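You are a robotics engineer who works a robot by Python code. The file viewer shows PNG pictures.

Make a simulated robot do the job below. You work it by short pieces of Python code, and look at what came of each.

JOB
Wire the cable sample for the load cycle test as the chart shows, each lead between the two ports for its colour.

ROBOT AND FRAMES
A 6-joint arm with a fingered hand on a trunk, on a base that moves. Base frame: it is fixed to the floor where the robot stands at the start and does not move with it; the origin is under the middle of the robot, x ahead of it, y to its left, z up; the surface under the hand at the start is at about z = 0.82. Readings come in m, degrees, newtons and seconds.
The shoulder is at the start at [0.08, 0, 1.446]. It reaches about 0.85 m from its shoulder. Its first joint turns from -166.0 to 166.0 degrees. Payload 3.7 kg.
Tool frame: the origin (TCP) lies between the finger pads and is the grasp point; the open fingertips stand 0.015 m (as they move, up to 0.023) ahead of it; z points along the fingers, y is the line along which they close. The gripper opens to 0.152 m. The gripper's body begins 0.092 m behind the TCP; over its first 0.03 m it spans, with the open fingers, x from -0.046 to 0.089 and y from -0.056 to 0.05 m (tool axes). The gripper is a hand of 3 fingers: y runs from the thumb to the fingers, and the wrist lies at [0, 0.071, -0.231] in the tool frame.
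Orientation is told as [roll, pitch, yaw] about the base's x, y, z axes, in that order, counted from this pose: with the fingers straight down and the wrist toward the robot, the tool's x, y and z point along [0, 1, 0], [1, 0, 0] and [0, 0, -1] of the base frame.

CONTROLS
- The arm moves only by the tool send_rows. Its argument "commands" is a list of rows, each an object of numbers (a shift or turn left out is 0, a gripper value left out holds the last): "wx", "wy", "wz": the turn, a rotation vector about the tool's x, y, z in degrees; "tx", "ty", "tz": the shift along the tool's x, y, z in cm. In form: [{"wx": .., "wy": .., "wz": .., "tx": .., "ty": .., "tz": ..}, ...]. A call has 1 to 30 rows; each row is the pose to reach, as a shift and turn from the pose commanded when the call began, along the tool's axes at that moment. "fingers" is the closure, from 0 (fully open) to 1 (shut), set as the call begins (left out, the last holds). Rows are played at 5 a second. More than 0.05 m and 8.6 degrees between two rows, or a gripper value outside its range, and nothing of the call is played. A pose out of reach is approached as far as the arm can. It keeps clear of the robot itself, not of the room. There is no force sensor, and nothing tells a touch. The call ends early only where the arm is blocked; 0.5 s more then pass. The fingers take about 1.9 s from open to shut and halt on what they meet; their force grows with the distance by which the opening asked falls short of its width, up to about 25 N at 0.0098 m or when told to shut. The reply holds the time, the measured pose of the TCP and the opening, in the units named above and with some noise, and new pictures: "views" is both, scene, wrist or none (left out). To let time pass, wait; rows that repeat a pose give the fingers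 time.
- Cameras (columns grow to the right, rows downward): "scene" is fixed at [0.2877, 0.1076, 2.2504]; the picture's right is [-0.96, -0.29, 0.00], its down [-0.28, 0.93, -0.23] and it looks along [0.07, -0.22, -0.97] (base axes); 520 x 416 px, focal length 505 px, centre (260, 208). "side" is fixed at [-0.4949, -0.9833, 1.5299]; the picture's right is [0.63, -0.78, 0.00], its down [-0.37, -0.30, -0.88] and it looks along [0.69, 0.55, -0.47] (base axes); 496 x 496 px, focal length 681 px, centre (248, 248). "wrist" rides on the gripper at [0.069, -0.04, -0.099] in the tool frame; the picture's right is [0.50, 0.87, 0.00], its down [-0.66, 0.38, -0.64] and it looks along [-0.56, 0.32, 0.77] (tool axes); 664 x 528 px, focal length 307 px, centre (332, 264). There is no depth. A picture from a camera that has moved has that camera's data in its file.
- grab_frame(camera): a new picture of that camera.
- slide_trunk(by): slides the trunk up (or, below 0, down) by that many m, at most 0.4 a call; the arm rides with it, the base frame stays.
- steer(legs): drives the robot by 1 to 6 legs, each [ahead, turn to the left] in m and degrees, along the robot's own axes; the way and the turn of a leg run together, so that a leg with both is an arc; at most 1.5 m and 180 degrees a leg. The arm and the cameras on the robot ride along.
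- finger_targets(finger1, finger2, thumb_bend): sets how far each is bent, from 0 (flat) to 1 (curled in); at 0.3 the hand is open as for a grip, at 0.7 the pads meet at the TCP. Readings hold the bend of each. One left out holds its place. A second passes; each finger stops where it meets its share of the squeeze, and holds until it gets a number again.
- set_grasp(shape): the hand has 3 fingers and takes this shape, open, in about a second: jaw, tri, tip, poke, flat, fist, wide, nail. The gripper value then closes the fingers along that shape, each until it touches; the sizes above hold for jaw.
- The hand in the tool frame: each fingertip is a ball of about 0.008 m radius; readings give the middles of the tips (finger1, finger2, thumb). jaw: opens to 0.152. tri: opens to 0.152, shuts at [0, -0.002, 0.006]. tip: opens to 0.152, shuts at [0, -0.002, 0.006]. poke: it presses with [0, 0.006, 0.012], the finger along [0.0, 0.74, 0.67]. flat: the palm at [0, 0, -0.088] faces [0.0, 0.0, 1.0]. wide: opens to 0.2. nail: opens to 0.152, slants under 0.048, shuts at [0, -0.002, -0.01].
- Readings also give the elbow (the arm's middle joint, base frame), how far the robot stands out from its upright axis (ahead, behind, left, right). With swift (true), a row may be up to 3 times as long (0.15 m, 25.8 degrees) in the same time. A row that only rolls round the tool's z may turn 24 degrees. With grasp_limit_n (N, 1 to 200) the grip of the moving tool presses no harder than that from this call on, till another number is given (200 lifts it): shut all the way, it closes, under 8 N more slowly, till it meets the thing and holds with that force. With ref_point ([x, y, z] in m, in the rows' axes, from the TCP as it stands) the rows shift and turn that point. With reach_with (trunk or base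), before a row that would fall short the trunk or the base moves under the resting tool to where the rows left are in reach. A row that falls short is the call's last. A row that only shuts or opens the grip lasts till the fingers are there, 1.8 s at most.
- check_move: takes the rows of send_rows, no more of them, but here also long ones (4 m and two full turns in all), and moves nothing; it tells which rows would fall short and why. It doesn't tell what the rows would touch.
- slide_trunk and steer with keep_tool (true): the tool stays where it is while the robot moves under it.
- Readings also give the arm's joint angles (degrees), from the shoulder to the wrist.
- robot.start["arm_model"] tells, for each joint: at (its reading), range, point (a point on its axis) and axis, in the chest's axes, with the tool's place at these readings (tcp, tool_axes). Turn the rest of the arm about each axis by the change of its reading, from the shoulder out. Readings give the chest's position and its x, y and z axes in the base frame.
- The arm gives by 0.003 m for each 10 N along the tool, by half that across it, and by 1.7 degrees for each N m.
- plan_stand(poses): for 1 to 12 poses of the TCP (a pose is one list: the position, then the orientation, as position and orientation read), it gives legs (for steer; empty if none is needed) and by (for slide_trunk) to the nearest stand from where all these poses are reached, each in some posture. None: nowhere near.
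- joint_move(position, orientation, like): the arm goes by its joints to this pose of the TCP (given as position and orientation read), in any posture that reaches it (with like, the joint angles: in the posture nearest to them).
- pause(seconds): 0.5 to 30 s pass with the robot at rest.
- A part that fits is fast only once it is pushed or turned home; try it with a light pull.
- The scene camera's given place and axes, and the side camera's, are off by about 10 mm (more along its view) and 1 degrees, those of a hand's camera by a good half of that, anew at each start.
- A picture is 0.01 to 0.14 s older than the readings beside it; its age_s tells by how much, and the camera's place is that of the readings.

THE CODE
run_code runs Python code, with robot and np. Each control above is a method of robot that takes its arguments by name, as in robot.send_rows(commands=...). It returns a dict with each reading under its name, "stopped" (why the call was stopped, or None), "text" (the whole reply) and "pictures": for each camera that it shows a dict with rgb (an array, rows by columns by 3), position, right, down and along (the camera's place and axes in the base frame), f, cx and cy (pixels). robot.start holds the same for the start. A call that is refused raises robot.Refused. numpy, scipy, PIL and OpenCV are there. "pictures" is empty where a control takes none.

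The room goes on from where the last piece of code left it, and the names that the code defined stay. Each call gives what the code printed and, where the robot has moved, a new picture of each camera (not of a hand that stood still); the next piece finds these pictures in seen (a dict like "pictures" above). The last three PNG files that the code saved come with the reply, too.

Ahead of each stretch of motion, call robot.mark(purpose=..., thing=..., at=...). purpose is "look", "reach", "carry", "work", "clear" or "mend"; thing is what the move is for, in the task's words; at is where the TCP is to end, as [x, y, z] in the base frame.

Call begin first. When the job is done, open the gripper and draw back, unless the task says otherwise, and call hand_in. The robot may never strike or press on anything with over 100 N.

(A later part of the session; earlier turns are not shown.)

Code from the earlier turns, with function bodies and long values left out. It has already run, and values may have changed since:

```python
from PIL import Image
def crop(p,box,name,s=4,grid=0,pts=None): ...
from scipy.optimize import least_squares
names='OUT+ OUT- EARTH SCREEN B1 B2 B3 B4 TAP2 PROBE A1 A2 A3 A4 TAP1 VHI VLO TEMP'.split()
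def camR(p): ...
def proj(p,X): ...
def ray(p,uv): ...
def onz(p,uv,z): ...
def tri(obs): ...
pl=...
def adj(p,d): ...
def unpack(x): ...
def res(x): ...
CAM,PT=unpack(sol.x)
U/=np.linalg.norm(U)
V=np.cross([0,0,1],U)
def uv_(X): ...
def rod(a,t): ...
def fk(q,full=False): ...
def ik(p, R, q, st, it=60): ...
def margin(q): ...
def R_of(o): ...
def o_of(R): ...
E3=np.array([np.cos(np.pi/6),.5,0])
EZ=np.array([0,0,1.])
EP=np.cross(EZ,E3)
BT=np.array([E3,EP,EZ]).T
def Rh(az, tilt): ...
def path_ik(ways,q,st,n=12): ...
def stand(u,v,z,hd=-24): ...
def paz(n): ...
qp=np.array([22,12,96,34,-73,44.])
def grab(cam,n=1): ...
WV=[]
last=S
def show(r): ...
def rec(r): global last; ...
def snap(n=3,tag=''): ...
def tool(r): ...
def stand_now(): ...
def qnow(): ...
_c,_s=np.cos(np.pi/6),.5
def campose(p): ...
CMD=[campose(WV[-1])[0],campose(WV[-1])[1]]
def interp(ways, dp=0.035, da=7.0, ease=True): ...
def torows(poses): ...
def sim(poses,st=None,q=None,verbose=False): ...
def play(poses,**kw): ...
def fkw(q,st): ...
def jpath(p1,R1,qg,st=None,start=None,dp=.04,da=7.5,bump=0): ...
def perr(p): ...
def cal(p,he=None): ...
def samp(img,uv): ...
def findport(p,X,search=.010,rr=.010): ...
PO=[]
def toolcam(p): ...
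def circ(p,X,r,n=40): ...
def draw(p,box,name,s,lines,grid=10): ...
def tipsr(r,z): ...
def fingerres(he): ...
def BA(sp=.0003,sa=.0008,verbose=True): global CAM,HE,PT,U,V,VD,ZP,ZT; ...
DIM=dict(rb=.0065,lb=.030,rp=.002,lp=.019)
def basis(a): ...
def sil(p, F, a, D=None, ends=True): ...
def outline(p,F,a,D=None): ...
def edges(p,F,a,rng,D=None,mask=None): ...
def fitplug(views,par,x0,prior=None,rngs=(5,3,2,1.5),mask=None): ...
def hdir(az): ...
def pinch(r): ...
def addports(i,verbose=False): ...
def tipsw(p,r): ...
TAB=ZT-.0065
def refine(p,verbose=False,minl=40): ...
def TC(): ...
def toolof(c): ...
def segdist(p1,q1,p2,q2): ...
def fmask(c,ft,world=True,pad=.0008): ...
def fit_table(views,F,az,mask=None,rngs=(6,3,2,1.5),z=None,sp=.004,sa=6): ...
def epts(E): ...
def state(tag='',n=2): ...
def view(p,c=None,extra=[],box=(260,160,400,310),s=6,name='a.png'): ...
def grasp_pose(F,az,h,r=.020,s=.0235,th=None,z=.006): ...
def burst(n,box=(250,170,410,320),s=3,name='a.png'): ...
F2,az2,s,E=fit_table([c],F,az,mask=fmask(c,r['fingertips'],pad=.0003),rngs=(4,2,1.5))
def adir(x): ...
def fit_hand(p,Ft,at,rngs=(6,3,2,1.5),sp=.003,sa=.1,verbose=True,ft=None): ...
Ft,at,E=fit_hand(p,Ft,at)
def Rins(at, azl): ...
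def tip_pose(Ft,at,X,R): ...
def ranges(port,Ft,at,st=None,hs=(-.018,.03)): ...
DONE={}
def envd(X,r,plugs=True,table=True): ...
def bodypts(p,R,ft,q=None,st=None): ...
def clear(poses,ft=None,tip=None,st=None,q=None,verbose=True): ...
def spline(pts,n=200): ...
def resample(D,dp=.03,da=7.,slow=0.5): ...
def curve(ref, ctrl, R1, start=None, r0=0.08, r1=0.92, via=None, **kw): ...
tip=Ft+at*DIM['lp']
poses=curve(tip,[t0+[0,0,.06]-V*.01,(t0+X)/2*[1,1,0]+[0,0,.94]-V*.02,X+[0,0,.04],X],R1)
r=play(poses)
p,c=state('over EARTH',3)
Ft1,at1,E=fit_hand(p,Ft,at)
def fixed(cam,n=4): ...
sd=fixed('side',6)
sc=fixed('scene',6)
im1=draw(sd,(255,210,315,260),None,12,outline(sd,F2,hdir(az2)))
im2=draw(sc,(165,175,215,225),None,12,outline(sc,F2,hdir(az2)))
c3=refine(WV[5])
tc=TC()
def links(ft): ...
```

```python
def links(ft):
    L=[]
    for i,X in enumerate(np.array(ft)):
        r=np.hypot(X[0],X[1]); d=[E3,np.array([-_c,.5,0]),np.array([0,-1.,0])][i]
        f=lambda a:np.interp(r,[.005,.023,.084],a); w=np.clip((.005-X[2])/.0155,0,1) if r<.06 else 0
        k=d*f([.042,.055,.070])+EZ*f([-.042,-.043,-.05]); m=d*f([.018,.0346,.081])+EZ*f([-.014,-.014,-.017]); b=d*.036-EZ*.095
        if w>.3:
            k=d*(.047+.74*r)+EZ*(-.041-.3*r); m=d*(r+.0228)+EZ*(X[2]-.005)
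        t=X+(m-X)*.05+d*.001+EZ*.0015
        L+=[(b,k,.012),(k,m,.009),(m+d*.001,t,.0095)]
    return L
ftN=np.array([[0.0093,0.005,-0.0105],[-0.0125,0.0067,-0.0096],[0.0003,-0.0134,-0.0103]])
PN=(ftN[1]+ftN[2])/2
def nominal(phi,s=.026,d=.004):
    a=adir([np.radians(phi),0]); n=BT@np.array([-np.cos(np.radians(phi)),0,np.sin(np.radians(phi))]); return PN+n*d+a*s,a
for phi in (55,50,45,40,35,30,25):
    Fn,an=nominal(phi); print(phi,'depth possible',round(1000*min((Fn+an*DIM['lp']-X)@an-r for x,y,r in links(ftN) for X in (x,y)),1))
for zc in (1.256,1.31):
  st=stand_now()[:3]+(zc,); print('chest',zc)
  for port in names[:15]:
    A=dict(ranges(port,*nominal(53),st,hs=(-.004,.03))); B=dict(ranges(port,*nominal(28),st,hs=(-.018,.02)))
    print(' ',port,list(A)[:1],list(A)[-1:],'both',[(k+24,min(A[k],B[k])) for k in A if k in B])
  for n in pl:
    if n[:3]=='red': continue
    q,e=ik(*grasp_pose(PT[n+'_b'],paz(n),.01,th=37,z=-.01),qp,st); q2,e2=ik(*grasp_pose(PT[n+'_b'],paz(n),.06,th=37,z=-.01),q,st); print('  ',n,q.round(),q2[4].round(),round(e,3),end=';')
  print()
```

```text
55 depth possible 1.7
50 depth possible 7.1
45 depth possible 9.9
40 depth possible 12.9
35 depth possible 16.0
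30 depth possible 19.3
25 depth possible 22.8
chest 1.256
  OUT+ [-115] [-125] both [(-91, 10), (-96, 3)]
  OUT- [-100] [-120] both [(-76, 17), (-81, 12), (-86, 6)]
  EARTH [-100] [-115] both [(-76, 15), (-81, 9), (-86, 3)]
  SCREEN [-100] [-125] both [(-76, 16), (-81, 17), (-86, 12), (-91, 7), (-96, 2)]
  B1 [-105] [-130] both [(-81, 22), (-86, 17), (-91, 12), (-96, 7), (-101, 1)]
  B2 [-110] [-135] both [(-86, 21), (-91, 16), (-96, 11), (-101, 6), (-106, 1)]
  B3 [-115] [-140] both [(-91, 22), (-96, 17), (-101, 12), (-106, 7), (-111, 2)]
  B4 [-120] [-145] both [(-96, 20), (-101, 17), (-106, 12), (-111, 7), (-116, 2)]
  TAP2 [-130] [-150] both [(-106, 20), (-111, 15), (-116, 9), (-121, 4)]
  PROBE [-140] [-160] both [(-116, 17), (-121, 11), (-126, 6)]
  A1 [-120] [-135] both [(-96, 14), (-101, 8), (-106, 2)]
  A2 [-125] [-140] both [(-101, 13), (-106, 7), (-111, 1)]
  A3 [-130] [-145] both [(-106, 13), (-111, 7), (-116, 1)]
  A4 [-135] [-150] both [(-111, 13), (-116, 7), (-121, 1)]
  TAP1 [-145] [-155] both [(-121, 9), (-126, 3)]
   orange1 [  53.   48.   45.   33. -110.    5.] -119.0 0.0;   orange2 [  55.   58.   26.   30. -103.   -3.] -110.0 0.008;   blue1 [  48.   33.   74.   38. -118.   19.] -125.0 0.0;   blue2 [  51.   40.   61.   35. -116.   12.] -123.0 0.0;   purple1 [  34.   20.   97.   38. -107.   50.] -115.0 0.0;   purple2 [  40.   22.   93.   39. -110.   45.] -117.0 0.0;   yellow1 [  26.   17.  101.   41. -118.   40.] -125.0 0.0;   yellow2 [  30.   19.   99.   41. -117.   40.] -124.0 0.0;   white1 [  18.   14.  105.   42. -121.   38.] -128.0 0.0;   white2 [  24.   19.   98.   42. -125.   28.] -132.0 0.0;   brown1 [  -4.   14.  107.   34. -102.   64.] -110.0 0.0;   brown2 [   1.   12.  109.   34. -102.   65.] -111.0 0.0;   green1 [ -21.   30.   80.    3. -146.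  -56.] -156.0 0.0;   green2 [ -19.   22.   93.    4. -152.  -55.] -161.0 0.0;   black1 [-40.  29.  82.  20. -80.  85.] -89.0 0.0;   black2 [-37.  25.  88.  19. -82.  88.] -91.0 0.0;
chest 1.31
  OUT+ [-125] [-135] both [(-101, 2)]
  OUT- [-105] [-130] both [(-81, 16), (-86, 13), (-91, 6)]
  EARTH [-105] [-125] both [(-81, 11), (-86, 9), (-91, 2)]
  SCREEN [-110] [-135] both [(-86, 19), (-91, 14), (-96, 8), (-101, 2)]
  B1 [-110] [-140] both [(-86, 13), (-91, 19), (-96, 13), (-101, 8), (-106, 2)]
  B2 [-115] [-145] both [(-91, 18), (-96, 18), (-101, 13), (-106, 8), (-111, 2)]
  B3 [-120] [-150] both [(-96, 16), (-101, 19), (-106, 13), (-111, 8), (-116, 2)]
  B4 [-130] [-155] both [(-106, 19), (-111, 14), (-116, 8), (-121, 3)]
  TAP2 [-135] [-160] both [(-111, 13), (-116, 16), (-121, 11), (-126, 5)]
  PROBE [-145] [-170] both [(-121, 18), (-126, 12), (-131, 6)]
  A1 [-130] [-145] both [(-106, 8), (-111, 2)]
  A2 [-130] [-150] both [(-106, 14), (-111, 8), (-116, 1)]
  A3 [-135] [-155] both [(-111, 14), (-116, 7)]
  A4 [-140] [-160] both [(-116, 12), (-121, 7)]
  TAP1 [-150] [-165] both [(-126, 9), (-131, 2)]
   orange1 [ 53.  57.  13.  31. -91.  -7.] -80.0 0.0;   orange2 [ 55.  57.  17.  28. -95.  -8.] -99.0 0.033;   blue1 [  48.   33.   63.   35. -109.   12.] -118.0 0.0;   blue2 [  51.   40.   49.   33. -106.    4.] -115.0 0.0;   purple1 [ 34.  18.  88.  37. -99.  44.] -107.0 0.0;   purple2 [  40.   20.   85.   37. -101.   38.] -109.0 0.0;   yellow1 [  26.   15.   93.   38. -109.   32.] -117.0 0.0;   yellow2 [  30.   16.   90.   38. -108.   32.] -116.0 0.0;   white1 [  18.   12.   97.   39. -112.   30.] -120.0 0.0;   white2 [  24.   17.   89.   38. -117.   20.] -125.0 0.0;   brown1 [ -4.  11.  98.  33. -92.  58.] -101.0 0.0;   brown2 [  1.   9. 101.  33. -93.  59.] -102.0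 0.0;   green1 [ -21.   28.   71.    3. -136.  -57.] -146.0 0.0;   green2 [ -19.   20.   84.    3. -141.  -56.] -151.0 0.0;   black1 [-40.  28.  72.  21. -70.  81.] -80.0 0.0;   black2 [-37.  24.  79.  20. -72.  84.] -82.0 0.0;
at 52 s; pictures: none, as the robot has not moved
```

```python
THN=37.; ZN=-.0105
def npose(F,az,h,s=.026,r=.020,th=None,lat=0):
    R=Rh(az,th or THN); P=np.array(F)-hdir(az)*s+hdir(az+90)*lat; P[2]=TAB+h; return P-R@(-.5*r*E3+ZN*EZ),R
Fg=F2-U*.012; azg=az2+3
robot.mark(purpose='mend',thing='brown lead, first plug',at=[float(x) for x in npose(Fg,azg,.01)[0]])
def trunk(by,keep=False):
    r=rec(robot.slide_trunk(by=by,keep_tool=True) if keep else robot.slide_trunk(by=by))
    if not keep: CMD[0]=CMD[0]+[0,0,by]
    if r['stopped']: print(r['text'])
    return r
trunk(.055); r=rec(robot.set_grasp(shape='nail'))
g=npose(Fg-hdir(azg)*.01,azg,.045); ref=ZN*EZ; t0=CMD[0]+CMD[1]@ref; t1=g[0]+g[1]@ref
poses=curve(ref,[t0-V*.05,t1+[0,0,.06]-V*.01,t1],g[1],dp=.035,da=7.8)
o,b=clear(poses,ft=tipsr(.02,ZN))
if o[:,7].min()>1:
    r=play(poses,fingers=.84,grasp_limit_n=200); p,c=state('hover',3)
    F,az,s,E=fit_table([c],Fg,azg,mask=fmask(c,r['fingertips'],pad=.0003),rngs=(10,5,3,2,1.5),sp=.01,sa=10); print(F,az,len(E[0]))
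    view(p,extra=outline(c,F,hdir(az))+epts(E),box=(180,130,440,340),s=5)
```

```text
rows 15 ik err 0.0 margin 12.3 at 11 maxdq 9.4 | [('f1', 'box', 21, 14), ('f2', 'table', 32, 14), ('f3', 'table', 32, 14), ('f2', 'box', 47, 14), ('f3', 'box', 50, 14), ('f1', 'table', 54, 14), ('palm', 'table', 86, 14)]
hover err [ 0.1 -0.2 -1.4] [0.18 0.08 0.35] h [61.7 43.5 43.1] r [20.2 19.7 20.8] z [-10.4 -10.2 -10.2] [0.7, 0.7, 0.55] 4
[ 0.6231 -0.1592  0.827 ] -15.802190994622048 57
at 58 s; pictures: scene, wrist, side, a.png
```

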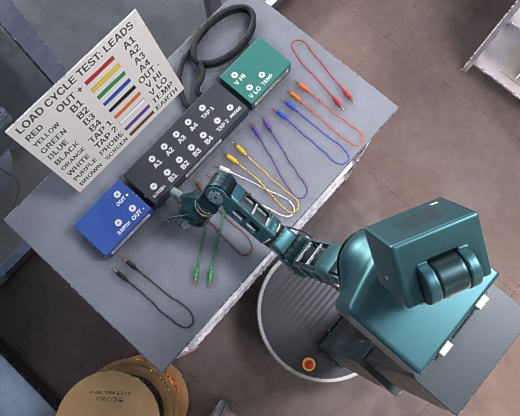

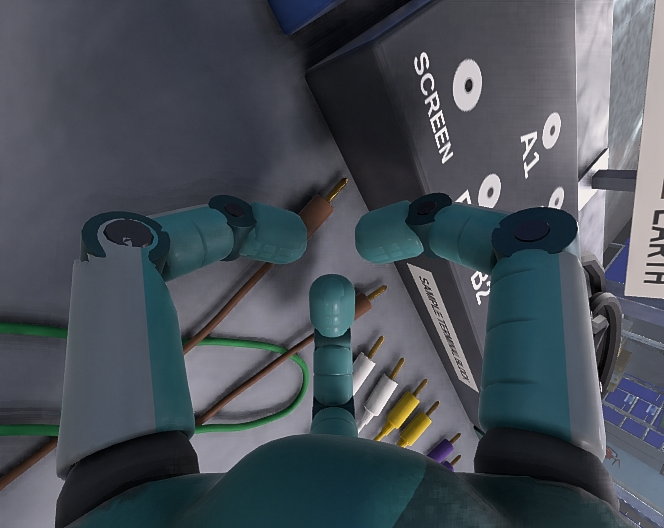

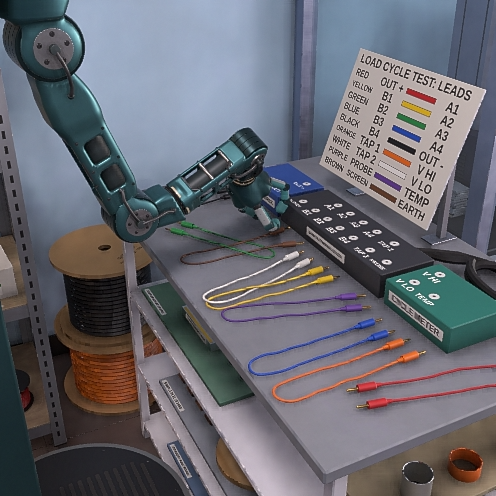

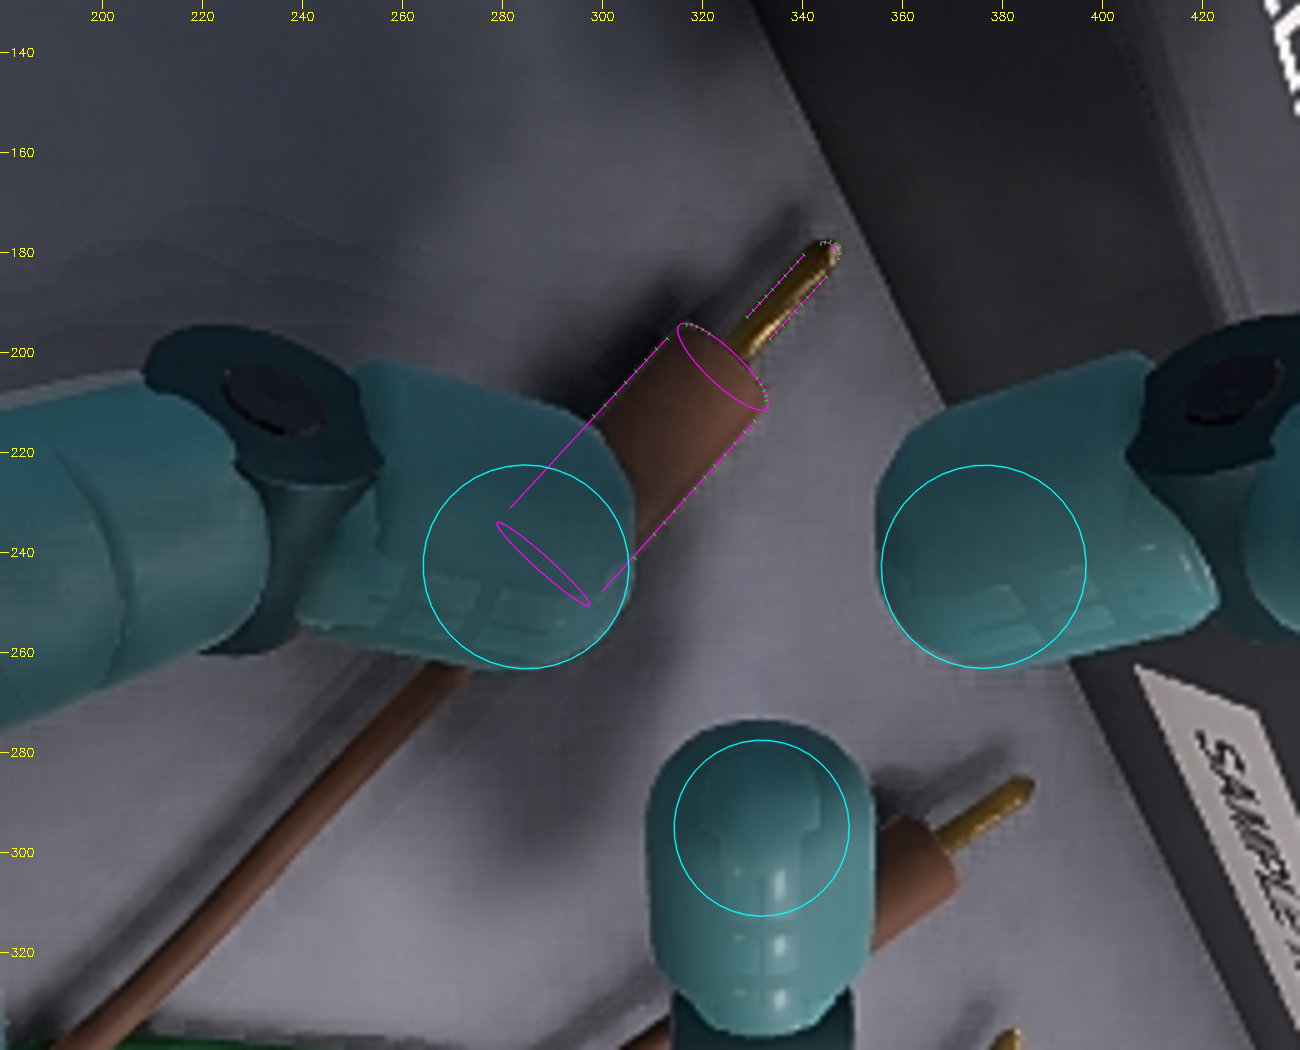

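```python
def npick(F,az,s=.0275,h=.0105,lat=0,lim=5):
    g=npose(F,az,h,s); up=npose(F,az,h+.012,s,lat=lat)
    poses=interp([(up[0],up[1],.014),(g[0],g[1],.006)]); clear(poses)
    r=play(poses); p0,c0=state('down',1)
    return p0,c0
def nshut(F,az,lim=5):
    r=play([(CMD[0]+[0,0,-.0015],CMD[1])]*3,fingers=1.0,grasp_limit_n=lim); p,c=state('shut',2)
    a,R=toolof(c)
    F,az,s,E=fit_table([c],F,az,mask=fmask(c,last['fingertips'],pad=.0003),rngs=(4,2,1.5),sp=.002,sa=3)
    return p,c,F,az,R.T@(F-a),R.T@hdir(az),E
robot.mark(purpose='reach',thing='brown lead, first plug',at=[float(x) for x in npose(F,az,.01)[0]])
p0,c0=npick(F,az); BX=(260,170,420,320)
im0=view(p0,extra=outline(c0,F,hdir(az)),box=BX,s=4,name=None)
p,c,F,az,Ft,at,E=nshut(F,az); print(F,az,Ft@BT,at@BT,len(E[0]))
im1=view(p,extra=outline(TC(),Ft,at)+epts(E),box=BX,s=4,name=None)
robot.mark(purpose='carry',thing='brown lead, first plug',at=[float(x) for x in PT['EARTH']+[0,0,.025]])
r=play(interp([(CMD[0]+[0,0,.016],CMD[1],.008),(CMD[0]+[0,0,.05]-V*.006,CMD[1],.017)])); p,c=state('lift',2)
im2=view(p,extra=outline(TC(),Ft,at),box=BX,s=4,name=None); Image.fromarray(np.hstack([im0,im1,im2])).save('a.png')
```

```text
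rows 4 ik err 0.0 margin 16.5 at 0 maxdq 3.8 | [('f3', 'table', -3, 3), ('f2', 'table', -2, 3), ('f1', 'box', 0, 2), ('f1', 'table', 19, 3), ('f2', 'box', 37, 1), ('f3', 'box', 43, 1), ('palm', 'table', 52, 3)]
down err [ 0.7 -0.   1.3] [ 0.13 -0.06  0.25] h [29.9 11.7 11.2] r [20.2 19.7 20.8] z [-10.4 -10.2 -10.2] [0.7, 0.7, 0.55] 5
shut err [0.6 0.2 2.3] [-0.02 -0.1   0.28] h [23.6 13.1 12.2] r [10.2 15.3 14.9] z [-10.7 -10.3  -9.6] [0.74, 0.72, 0.59] 7
[ 0.6233 -0.1596  0.827 ] -15.765958793659072 [0.0089 0.0008 0.0098] [0.7976 0.0043 0.6032] 48
lift err [ 0.6  0.2 -0.4] [0.12 0.   0.15] h [70.1 58.9 59.4] r [ 9.4 13.7 14.2] z [-10.3  -8.8  -9.4] [0.74, 0.72, 0.59] 3
at 62 s; pictures: scene, wrist, side, a.png
```

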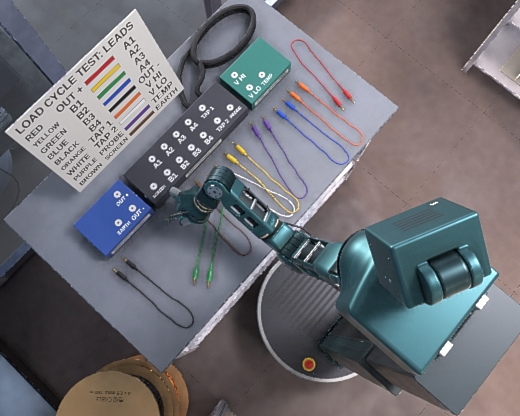

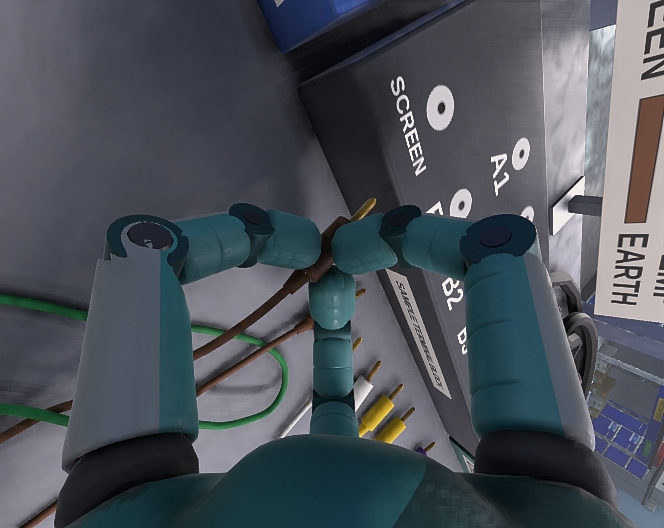

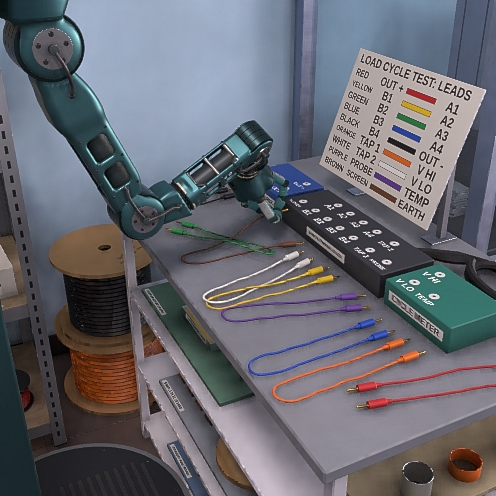

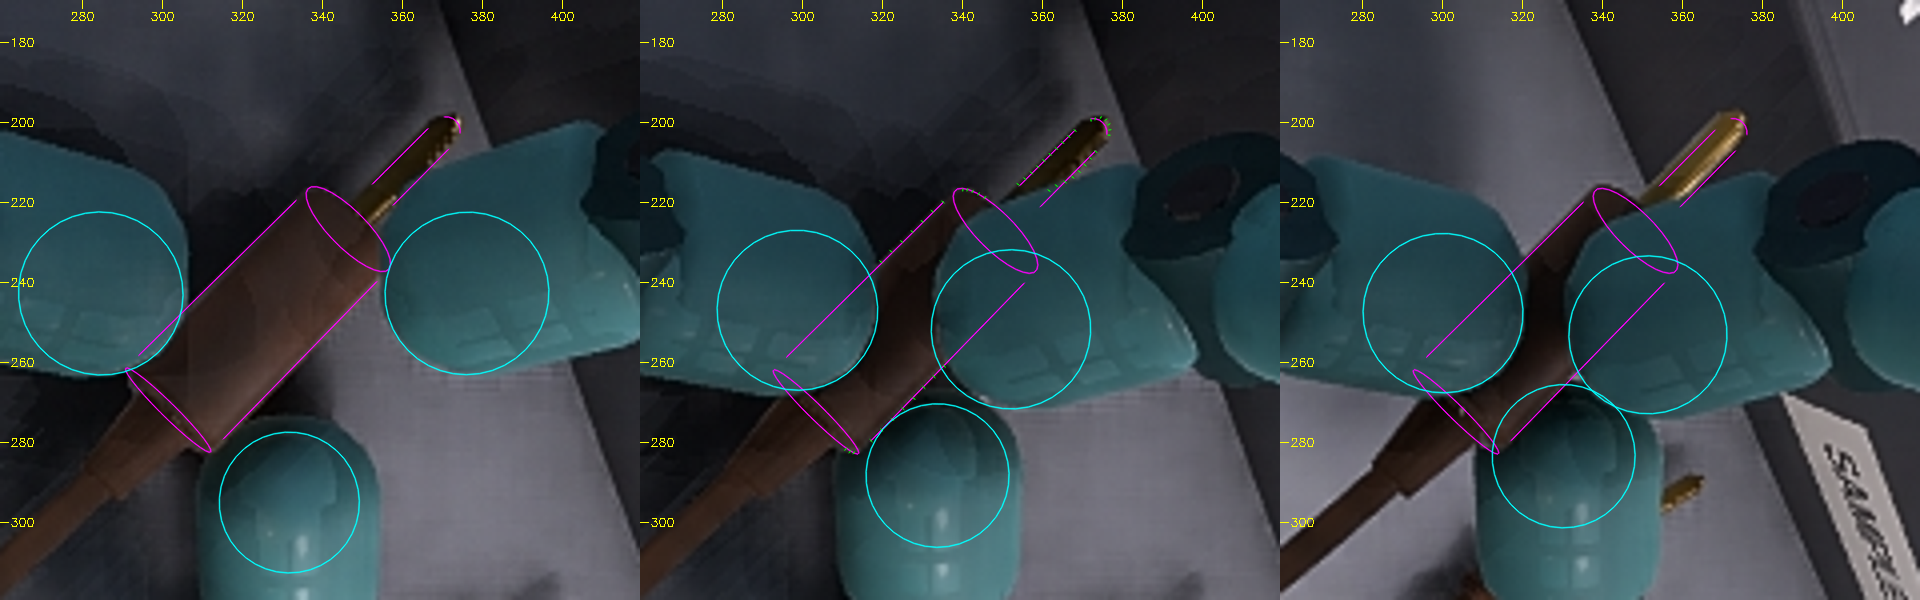

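```python
done={o[0] for o in PO}
for i in [6,13,14,16,18,19,22,27,28,30]:
    if i not in done and i<len(WV): addports(i)
BA(sp=.0007,sa=.0012,verbose=False); TAB=ZT-.0065
def fit_hand(p,Ft,at,rngs=(5,3,2,1.5),sp=.003,sa=.1,verbose=True,ft=None,sd=.0012,ss=.0007):
    t=TC(); t['rgb']=p['rgb']; ft=np.array(last['fingertips'] if ft is None else ft); b=at@BT
    x0=np.r_[Ft,np.arctan2(b[0],b[2]),np.arcsin(b[1])]; par=lambda x:(x[:3],adir(x[3:]))
    def dist(x,X): w=X-x[:3]; a=adir(x[3:]); return np.linalg.norm(w-(w@a)*a)
    prior=lambda x:np.r_[(x[:3]-x0[:3])/sp,(x[3:]-x0[3:])/sa,(dist(x,ft[1])-dist(x,ft[2]))/ss,((dist(x,ft[1])+dist(x,ft[2]))/2-.0138)/sd]
    x,s,E=fitplug([t],par,x0,prior=prior,rngs=rngs,mask=fmask(t,ft,False,pad=.0003))
    F,a=par(x); m=(ft[1]+ft[2])/2; w=m-F; off=w-(w@a)*a
    cov=np.linalg.inv(s.jac.T@s.jac)
    if verbose: print('hand F',(F@BT*1000).round(1),'tip',((F+a*DIM['lp'])@BT*1000).round(1),'phi,yaw',np.degrees(x[3:]).round(1),'s',round(-w@a*1000,1),'d',round(np.linalg.norm(off)*1000,1),'dist',[round(dist(x,f)*1000,1) for f in ft],'n',len(E[0]),'sd',(np.sqrt(np.diag(cov))*[1000,1000,1000,57,57]).round(1))
    return F,a,E
p=snap(5,'held'); r=rec(robot.pause(seconds=.5)); print(r['time'],r['fingertips']); p=snap(5,'held')
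fit_hand(p,Ft,at,sd=1,ss=1,sp=.01,sa=.3)
Ft1,at1,E=fit_hand(p,Ft,at)
view(p,extra=outline(TC(),Ft1,at1)+epts(E),box=(270,180,400,310),s=8)
sd=fixed('side',6); c=refine(p); a,R=toolof(c)
draw(sd,(230,170,310,260),'b.png',11,outline(sd,a+R@Ft1,R@at1))
for i in (16,17,28,29):
    c=refine(WV[i]); a,R=toolof(c); print(WV[i]['tag'],((np.array(WV[i]['r']['fingertips'])@R.T+a)[:,2]-TAB)*1000,(campose(WV[i])[0]-a)*1000,(np.array(WV[i]['r']['position'])-a)*1000)
```

```text
HE [-0.896   3.4127 -7.8795 -4.6137  7.6664 13.1309] +- [0.2072 0.4654 0.4839 0.8277 0.5049 1.1165]
grid [ 0.6683 -0.2153 -1.9929  0.876   0.8268] +- [0.4405 0.3953 1.2425 0.4498 0.5611] box offs [-0.029  -0.0596 -0.0158  0.0694  0.2547  0.0235]
port rms px 0.06205341267134707 all 0.5249337109142846 [-0.1723  0.5206  0.5133 -0.4849 -0.1901  0.6582  0.709  -0.1434]
62.3 [[0.0081, 0.0048, -0.0103], [-0.0121, 0.0065, -0.0088], [-0.0001, -0.0142, -0.0094]]
hand F [ 9.2  0.2 10. ] tip [24.   0.  21.5] phi,yaw [52.2 -0.4] s 24.7 d 5.1 dist [np.float64(16.2), np.float64(12.3), np.float64(13.6)] n 49 sd [0.3 0.2 0.5 0.6 0.4]
hand F [ 9.3 -0.   9.7] tip [24.  -0.1 21.2] phi,yaw [51.9 -0.2] s 24.6 d 4.6 dist [np.float64(15.8), np.float64(12.4), np.float64(13.2)] n 49 sd [0.3 0.2 0.6 0.6 0.4]
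nail down [28.5933 11.7239 10.0466] [0.5704 1.3459 0.5339] [ 0.7395  1.061  -2.246 ]
nail shut [20.9899 10.2899 10.1717] [ 0.5188 -0.0535 -0.9927] [ 1.2396  0.3054 -0.0055]
down [29.8065 11.5694 11.1003] [ 0.4207 -0.0246 -0.178 ] [ 1.27    0.712  -0.1249]
shut [23.4846 13.0162 12.0596] [ 0.2957  0.4819 -0.7951] [ 0.3455  0.8967 -1.7408]
at 62 s; pictures: scene, wrist, side, a.png, b.png
```

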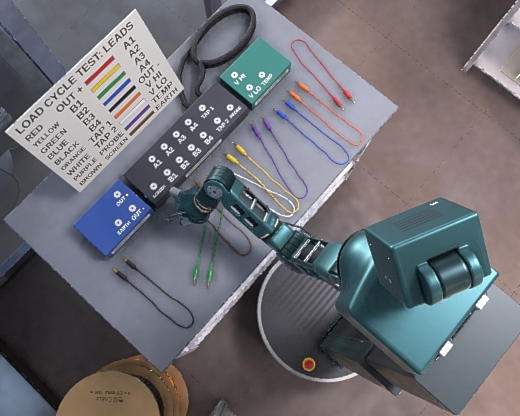

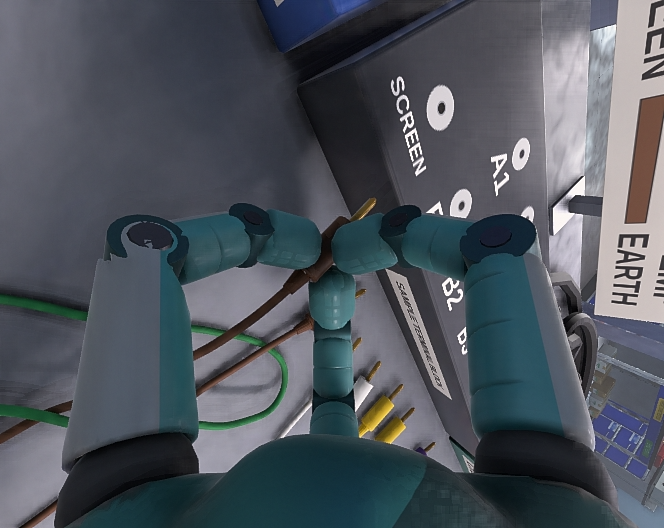

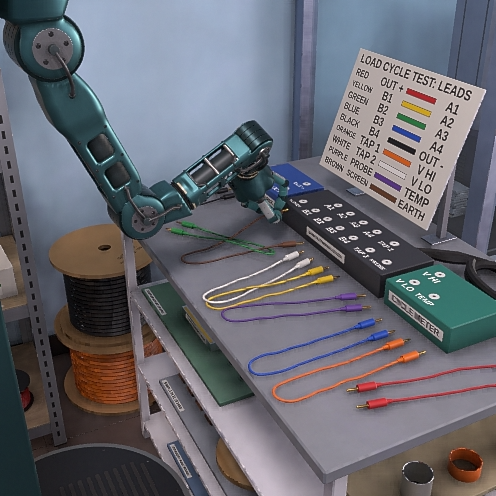

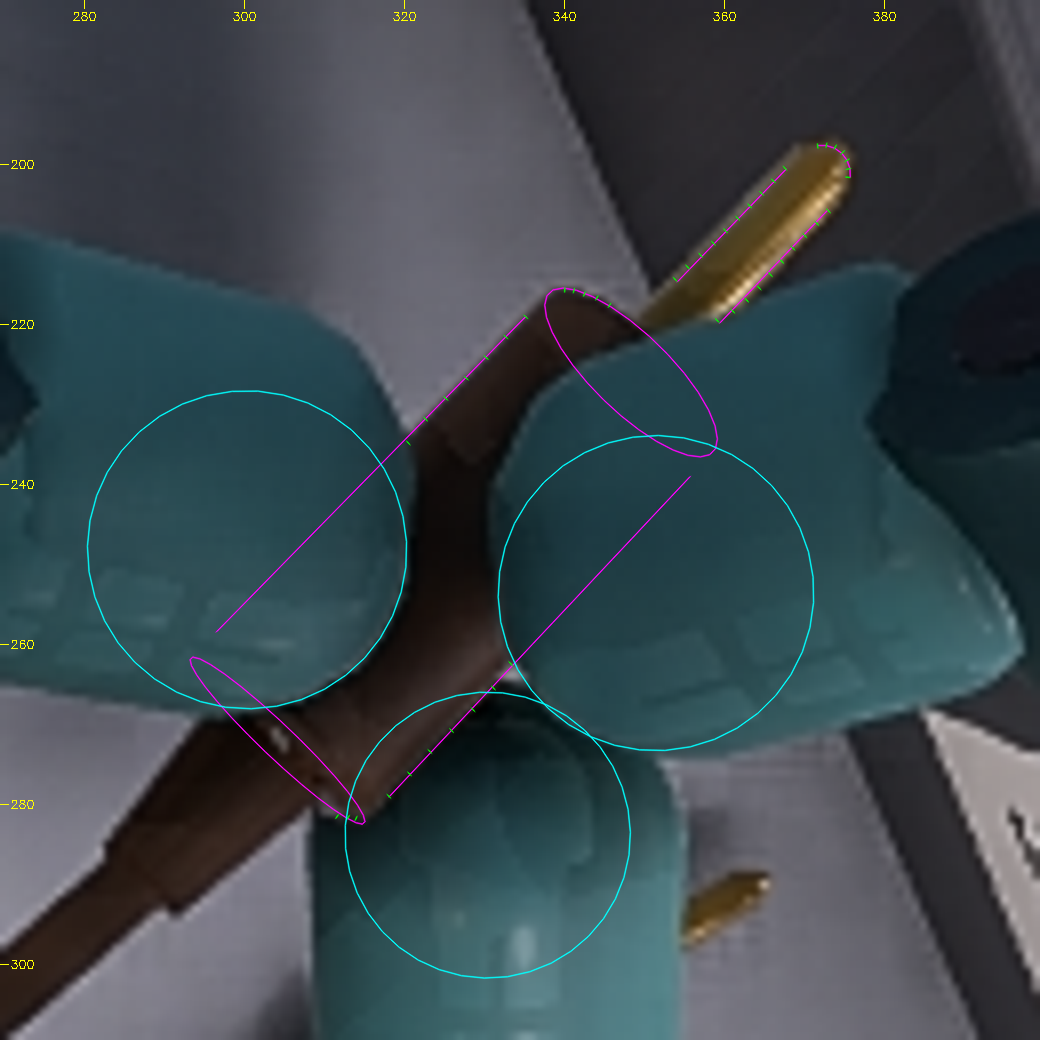

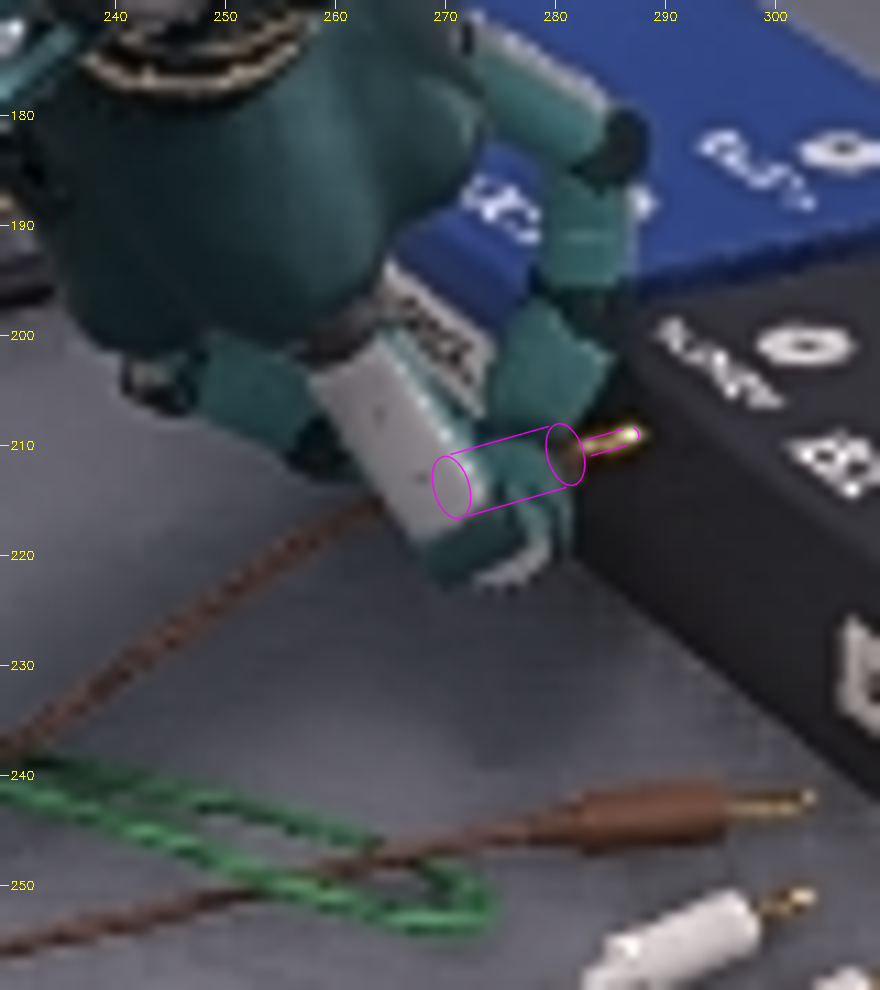

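```python
Ft,at=Ft1,at1
tip=Ft+at*DIM['lp']; t0=CMD[0]+CMD[1]@tip; print(ranges('EARTH',Ft,at,hs=(-.004,.02))); R1=Rins(at,-108); X=PT['EARTH']+[0,0,.008]
poses=curve(tip,[t0+[0,0,.045]-V*.005,(t0+X)/2*[1,1,0]+[0,0,.925]-V*.02,X+[0,0,.03],X],R1,r0=.03,r1=.9)
o,b=clear(poses,tip=tip); print(o.round())
```

```text
[(-105, 14), (-110, 27), (-115, 20), (-120, 13), (-125, 6)]
rows 20 ik err 0.0 margin 7.1 at 2 maxdq 8.2 | [('tip', 'box', 6, 19), ('f1', 'box', 13, 19), ('cam', 'chart', 37, 19), ('f2', 'box', 42, 19), ('f3', 'box', 42, 19), ('cam', 'box', 52, 19), ('f2', 'table', 59, 0)]
[[  -3.   16.  104.   38. -106.   60.    0.    9.]
 [  -3.   19.  103.   41. -107.   68.    0.    8.]
 [  -3.   21.  102.   44. -108.   76.    0.    7.]
 [  -3.   23.  101.   47. -107.   83.    0.    8.]
 [  -3.   25.   99.   50. -106.   90.    0.    9.]
 [  -3.   27.   96.   52. -104.   96.    0.   11.]
 [  -3.   29.   94.   54. -102.  102.    0.   13.]
 [  -3.   30.   91.   55.  -99.  107.    0.   16.]
 [  -4.   32.   87.   57.  -95.  113.    0.   20.]
 [  -4.   33.   84.   58.  -92.  117.    0.   23.]
 [  -4.   35.   80.   60.  -88.  121.    0.   27.]
 [  -4.   36.   76.   61.  -84.  125.    0.   31.]
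 [  -5.   37.   72.   63.  -80.  128.    0.   35.]
 [  -5.   39.   67.   64.  -76.  132.    0.   39.]
 [  -5.   40.   64.   66.  -72.  134.    0.   38.]
 [  -5.   41.   59.   68.  -68.  137.    0.   35.]
 [  -5.   41.   55.   70.  -64.  139.    0.   33.]
 [  -5.   42.   51.   72.  -60.  141.    0.   31.]
 [  -5.   42.   47.   75.  -57.  142.    0.   30.]
 [  -5.   44.   41.   78.  -55.  137.    0.   35.]]
at 62 s; pictures: none, as the robot has not moved
```

```python
R1=Rins(at,-111)
poses=curve(tip,[t0+[0,0,.045]-V*.005,(t0+X)/2*[1,1,0]+[0,0,.925]-V*.02,X+[0,0,.03],X],R1,r0=.03,r1=.9)
r=play(poses); p,c=state('over EARTH',4)
Ft1,at1,E=fit_hand(p,Ft,at)
def ring(c,X,r): t=np.linspace(0,2*np.pi,30); return proj(c,X+r*np.c_[np.cos(t),np.sin(t),0*t])
view(p,extra=outline(TC(),Ft1,at1)+epts(E)+[(ring(c,PT['EARTH'],.0025),(255,255,0)),(ring(c,PT['EARTH'],.0095),(255,255,0))],box=(280,150,430,310),s=7)
crop(grab('side',3),(180,100,340,260),'b.png',7,10)
```

```text
over EARTH err [ 0.   0.2 -1. ] [-0.13 -0.05  0.18] h [ 92.  107.  106.1] r [10.7 14.9 14.2] z [ -9.3 -10.   -9.4] [0.74, 0.72, 0.59] 1
hand F [ 8.7 -0.2 10.4] tip [22.9 -0.7 22.6] phi,yaw [49.3 -1.4] s 25.4 d 4.7 dist [np.float64(16.3), np.float64(13.2), np.float64(13.5)] n 49 sd [0.2 0.2 0.4 0.6 0.4]
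at 67 s; pictures: scene, wrist, side, a.png, b.png
```

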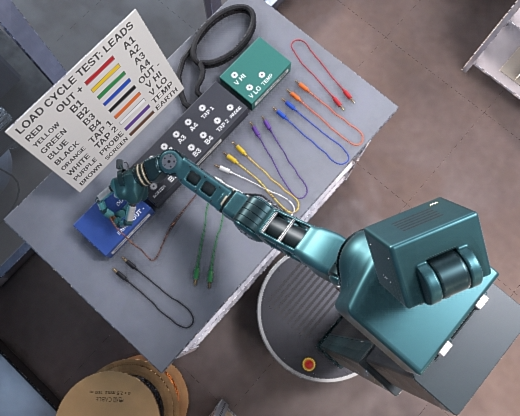

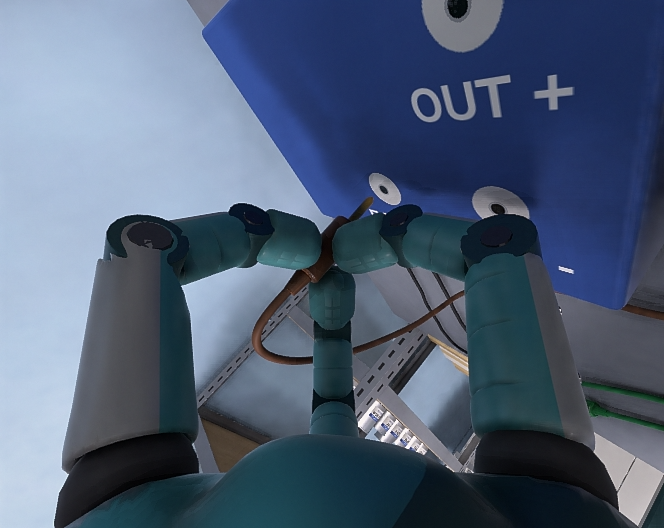

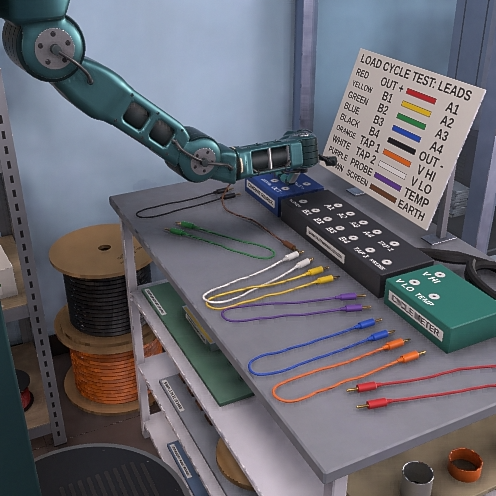

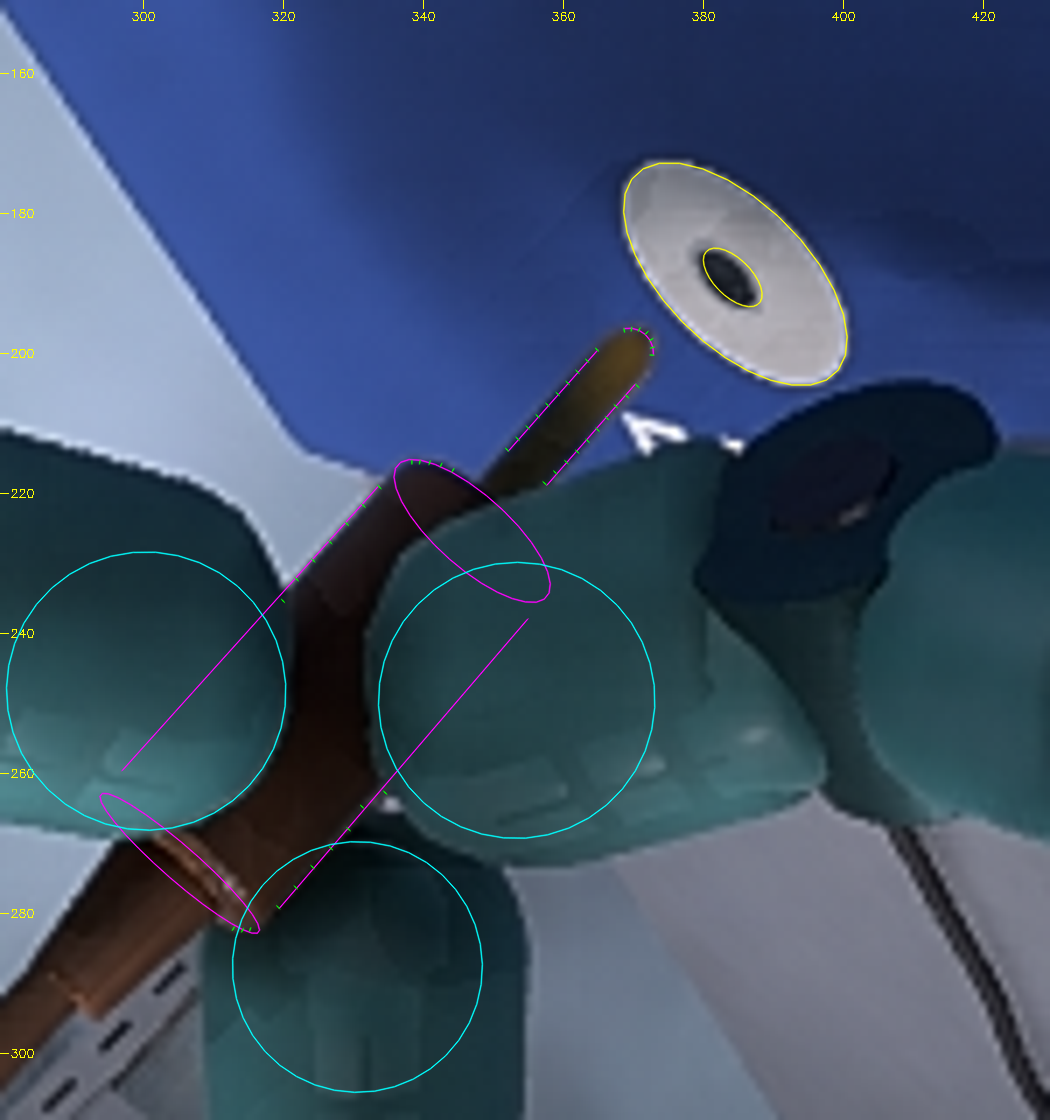

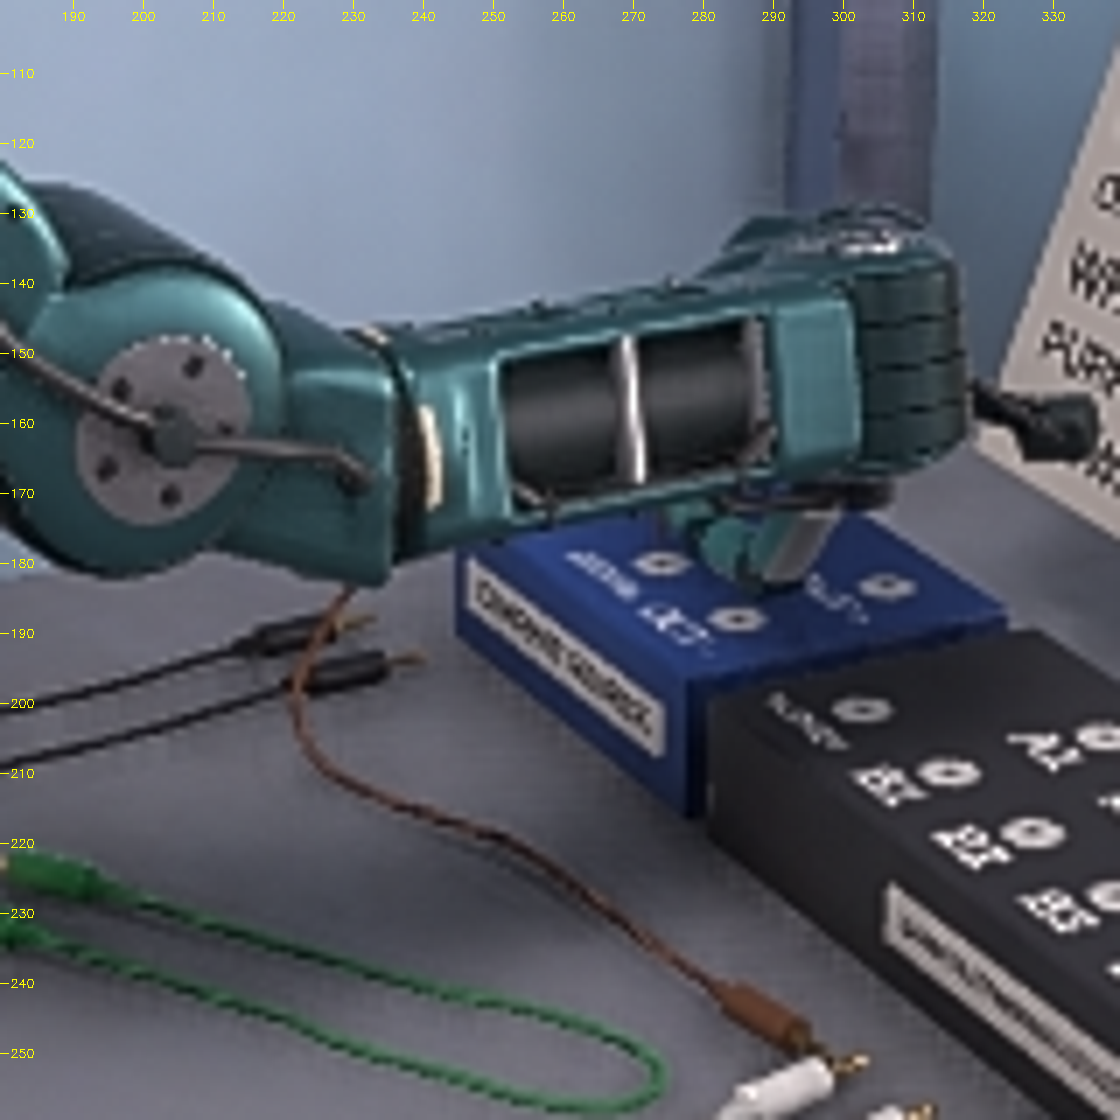

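```python
def onzs(p,Q,z):
    D=np.c_[(Q[:,0]-p['cx'])/p['f'],(Q[:,1]-p['cy'])/p['f'],np.ones(len(Q))]@camR(p).T
    return p['position']+D*((z-p['position'][2])/D[:,2])[:,None]
def ringpts(c,n,w):
    X=PT[n]; img=np.asarray(c['rgb'],float); g=img[...,0]; out=[]
    if (X-c['position'])@c['along']<.03 or np.linalg.norm(X-c['position'])>.42: return out
    for t in np.linspace(0,2*np.pi,60,endpoint=False):
        d=np.array([np.cos(t),np.sin(t),0]); q=proj(c,X+d*.0096)[0]; tg=proj(c,X+d*.0096+np.cross(EZ,d)*1e-4)[0]-q; nn=np.array([tg[1],-tg[0]]); nn/=np.linalg.norm(nn)
        e=proj(c,X+d*.0106)[0]-q; sc_=e@nn
        if sc_<0: nn=-nn; sc_=-sc_
        if sc_<.45: continue
        W=min(w+2.,max(2.2,sc_*5)); ts=np.arange(-W,W+.01,.2); Q=q+ts[:,None]*nn; v=samp(g,Q)
        if np.isnan(v).any(): continue
        hi,lo=v[:3].mean(),v[-3:].mean()
        if hi-lo<35 or hi<70: continue
        ci=np.array([samp(img[...,k],Q[:1])[0] for k in range(3)]); co=np.array([samp(img[...,k],Q[-1:])[0] for k in range(3)])
        if ci.max()-ci.min()>.22*ci.max(): continue
        if n not in('VHI','VLO','TEMP') and co[1]>co[0]*1.35 and co[1]>co[2]*.8: continue
        k=np.argmax(v<(hi+lo)/2)
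        if k==0: continue
        f=(v[k-1]-(hi+lo)/2)/(v[k-1]-v[k]); out.append((q+nn*(ts[k-1]+f*.2),X,sc_*1000))
    return out if len(out)>=12 else []
def refine(p,verbose=False):
    c0=cal(p); c=c0; x=np.zeros(7)
    for w in (4,2,1):
        L={n:ringpts(c,n,w) for n in names if n not in DONE}; A=[e for v in L.values() for e in v]
        if not A: c=dict(c0); c['used']=[]; c['d']=np.zeros(6); return c
        Q=np.array([e[0] for e in A]);X=np.array([e[1] for e in A]);S_=np.array([e[2] for e in A])
        def res(x):
            W=onzs(adj(c0,x[:6]),Q,X[:,2]); return np.r_[((np.linalg.norm(W-X,axis=1)-.0095)*S_-x[6])/.5,x[:3]/.0008,x[3:6]/.0012,x[6]/.3]
        s=least_squares(res,x,x_scale=[.001]*6+[.3],loss='cauchy' if w<4 else 'soft_l1'); x=s.x; c=adj(c0,x[:6])
    c['used']=[(n,len(v)) for n,v in L.items() if v]; c['d']=x; c['sd']=np.sqrt(np.diag(np.linalg.inv(s.jac.T@s.jac)))
    if verbose: print('refine',c['used'],(x[:6]*1000).round(2),'bias px',x[6].round(2),'med',np.median(np.abs(s.fun[:-7])*.5).round(2),'sd',(c['sd'][:3]*1000).round(2))
    return c
for i in (16,17,28,29):
    c=refine(WV[i],True); a,R=toolof(c); print(WV[i]['tag'],((np.array(WV[i]['r']['fingertips'])@R.T+a)[:,2]-TAB)*1000)
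c=refine(p,True); a,R=toolof(c)
T=a+R@(Ft1+at1*DIM['lp']); print('tip-hole mm',(T-PT['EARTH'])*1000,'axis',R@at1,'err',(a-CMD[0])*1000)
```

```text
refine [('SCREEN', 60), ('B1', 39), ('A1', 60), ('A2', 60), ('A3', 60), ('A4', 40), ('TAP1', 26)] [-0.14 -1.72 -0.88  0.13 -1.12 -1.89] bias px 0.17 med 0.13 sd [0.17 0.11 0.18]
nail down [28.2472 11.3597  9.6588]
refine [('SCREEN', 60), ('B1', 60), ('B2', 46), ('B3', 28), ('A1', 60), ('A2', 60), ('A3', 60), ('A4', 40), ('TAP1', 26)] [-0.22 -0.05  0.98 -0.29  2.14  0.01] bias px 0.16 med 0.12 sd [0.12 0.09 0.11]
nail shut [21.0023 10.3231 10.1885]
refine [('SCREEN', 60), ('A1', 60), ('A2', 60), ('A3', 53), ('A4', 18)] [ 0.64 -0.26 -0.61 -2.8   0.09 -3.02] bias px 0.14 med 0.11 sd [0.39 0.15 0.34]
down [29.2461 11.0254 10.4763]
refine [('SCREEN', 60), ('B1', 45), ('B2', 12), ('A1', 60), ('A2', 60), ('A3', 53), ('A4', 34), ('TAP1', 24)] [-0.05 -0.47  0.48 -1.24 -0.73 -0.77] bias px 0.16 med 0.13 sd [0.2  0.13 0.19]
shut [23.2757 12.8046 11.8344]
refine [('OUT+', 31), ('OUT-', 40), ('EARTH', 60)] [-1.1  -0.52 -0.27  1.46  2.04  0.09] bias px 0.28 med 0.1 sd [0.16 0.09 0.24]
tip-hole mm [1.2775 1.42   7.1258] axis [ 0.0348  0.0337 -0.9988] err [ 0.1076 -0.0119 -0.8887]
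at 67 s; pictures: none, as the robot has not moved
```

```python
Ft,at=Ft1,at1; AZL=-111; PORT='EARTH'
R1=Rins(at,AZL)
robot.mark(purpose='work',thing='brown lead, first plug into EARTH',at=[float(x) for x in tip_pose(Ft,at,PT[PORT]+[0,0,-.018],R1)[0]])
poses=[tip_pose(Ft,at,PT[PORT]+[0,0,h],R1) for h in (.005,.003,.001,-.002,-.005)]
clear(poses)
r=play(poses); p,c=state('entered',3)
def look(p,c,Ft,at,name='a.png',s=7,box=(280,150,430,310),**kw):
    F1,a1,E=fit_hand(p,Ft,at,**kw); a,R=toolof(c); T=a+R@(F1+a1*DIM['lp']); print('tip-hole mm',((T-PT[PORT])*1000).round(1),'axis',(R@a1).round(3))
    im=view(p,extra=outline(TC(),F1,a1)+epts(E)+[(ring(c,PT[PORT],.0025),(255,255,0)),(ring(c,PT[PORT],.0095),(255,255,0))],box=box,s=s,name=None)
    Image.fromarray(np.hstack([im,crop(p,box,None,s)])).save(name); return F1,a1
Ft1,at1=look(p,c,Ft,at,s=6)
```

```text
rows 5 ik err 0.0 margin 25.1 at 0 maxdq 1.0 | [('f1', 'box', 1, 4), ('f3', 'box', 29, 4), ('f2', 'box', 30, 4), ('cam', 'chart', 41, 4), ('cam', 'box', 43, 4), ('palm', 'box', 54, 4), ('f1', 'table', 56, 4)]
entered err [0.6 0.9 0.7] [-0.06  0.1  -0.13] h [81.4 96.2 94.7] r [10.7 14.9 14.2] z [ -9.3 -10.   -9.4] [0.74, 0.72, 0.59] 2
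hand F [ 9.4 -0.7  9.6] tip [24.4 -1.8 20.7] phi,yaw [53.7 -3.6] s 25.0 d 5.6 dist [np.float64(16.1), np.float64(13.1), np.float64(14.2)] n 47 sd [0.2 0.2 0.4 0.8 0.6]
tip-hole mm [ 0.6 -1.8 -4.2] axis [ 0.004 -0.086 -0.996]
at 68 s; pictures: scene, wrist, side, a.png
```

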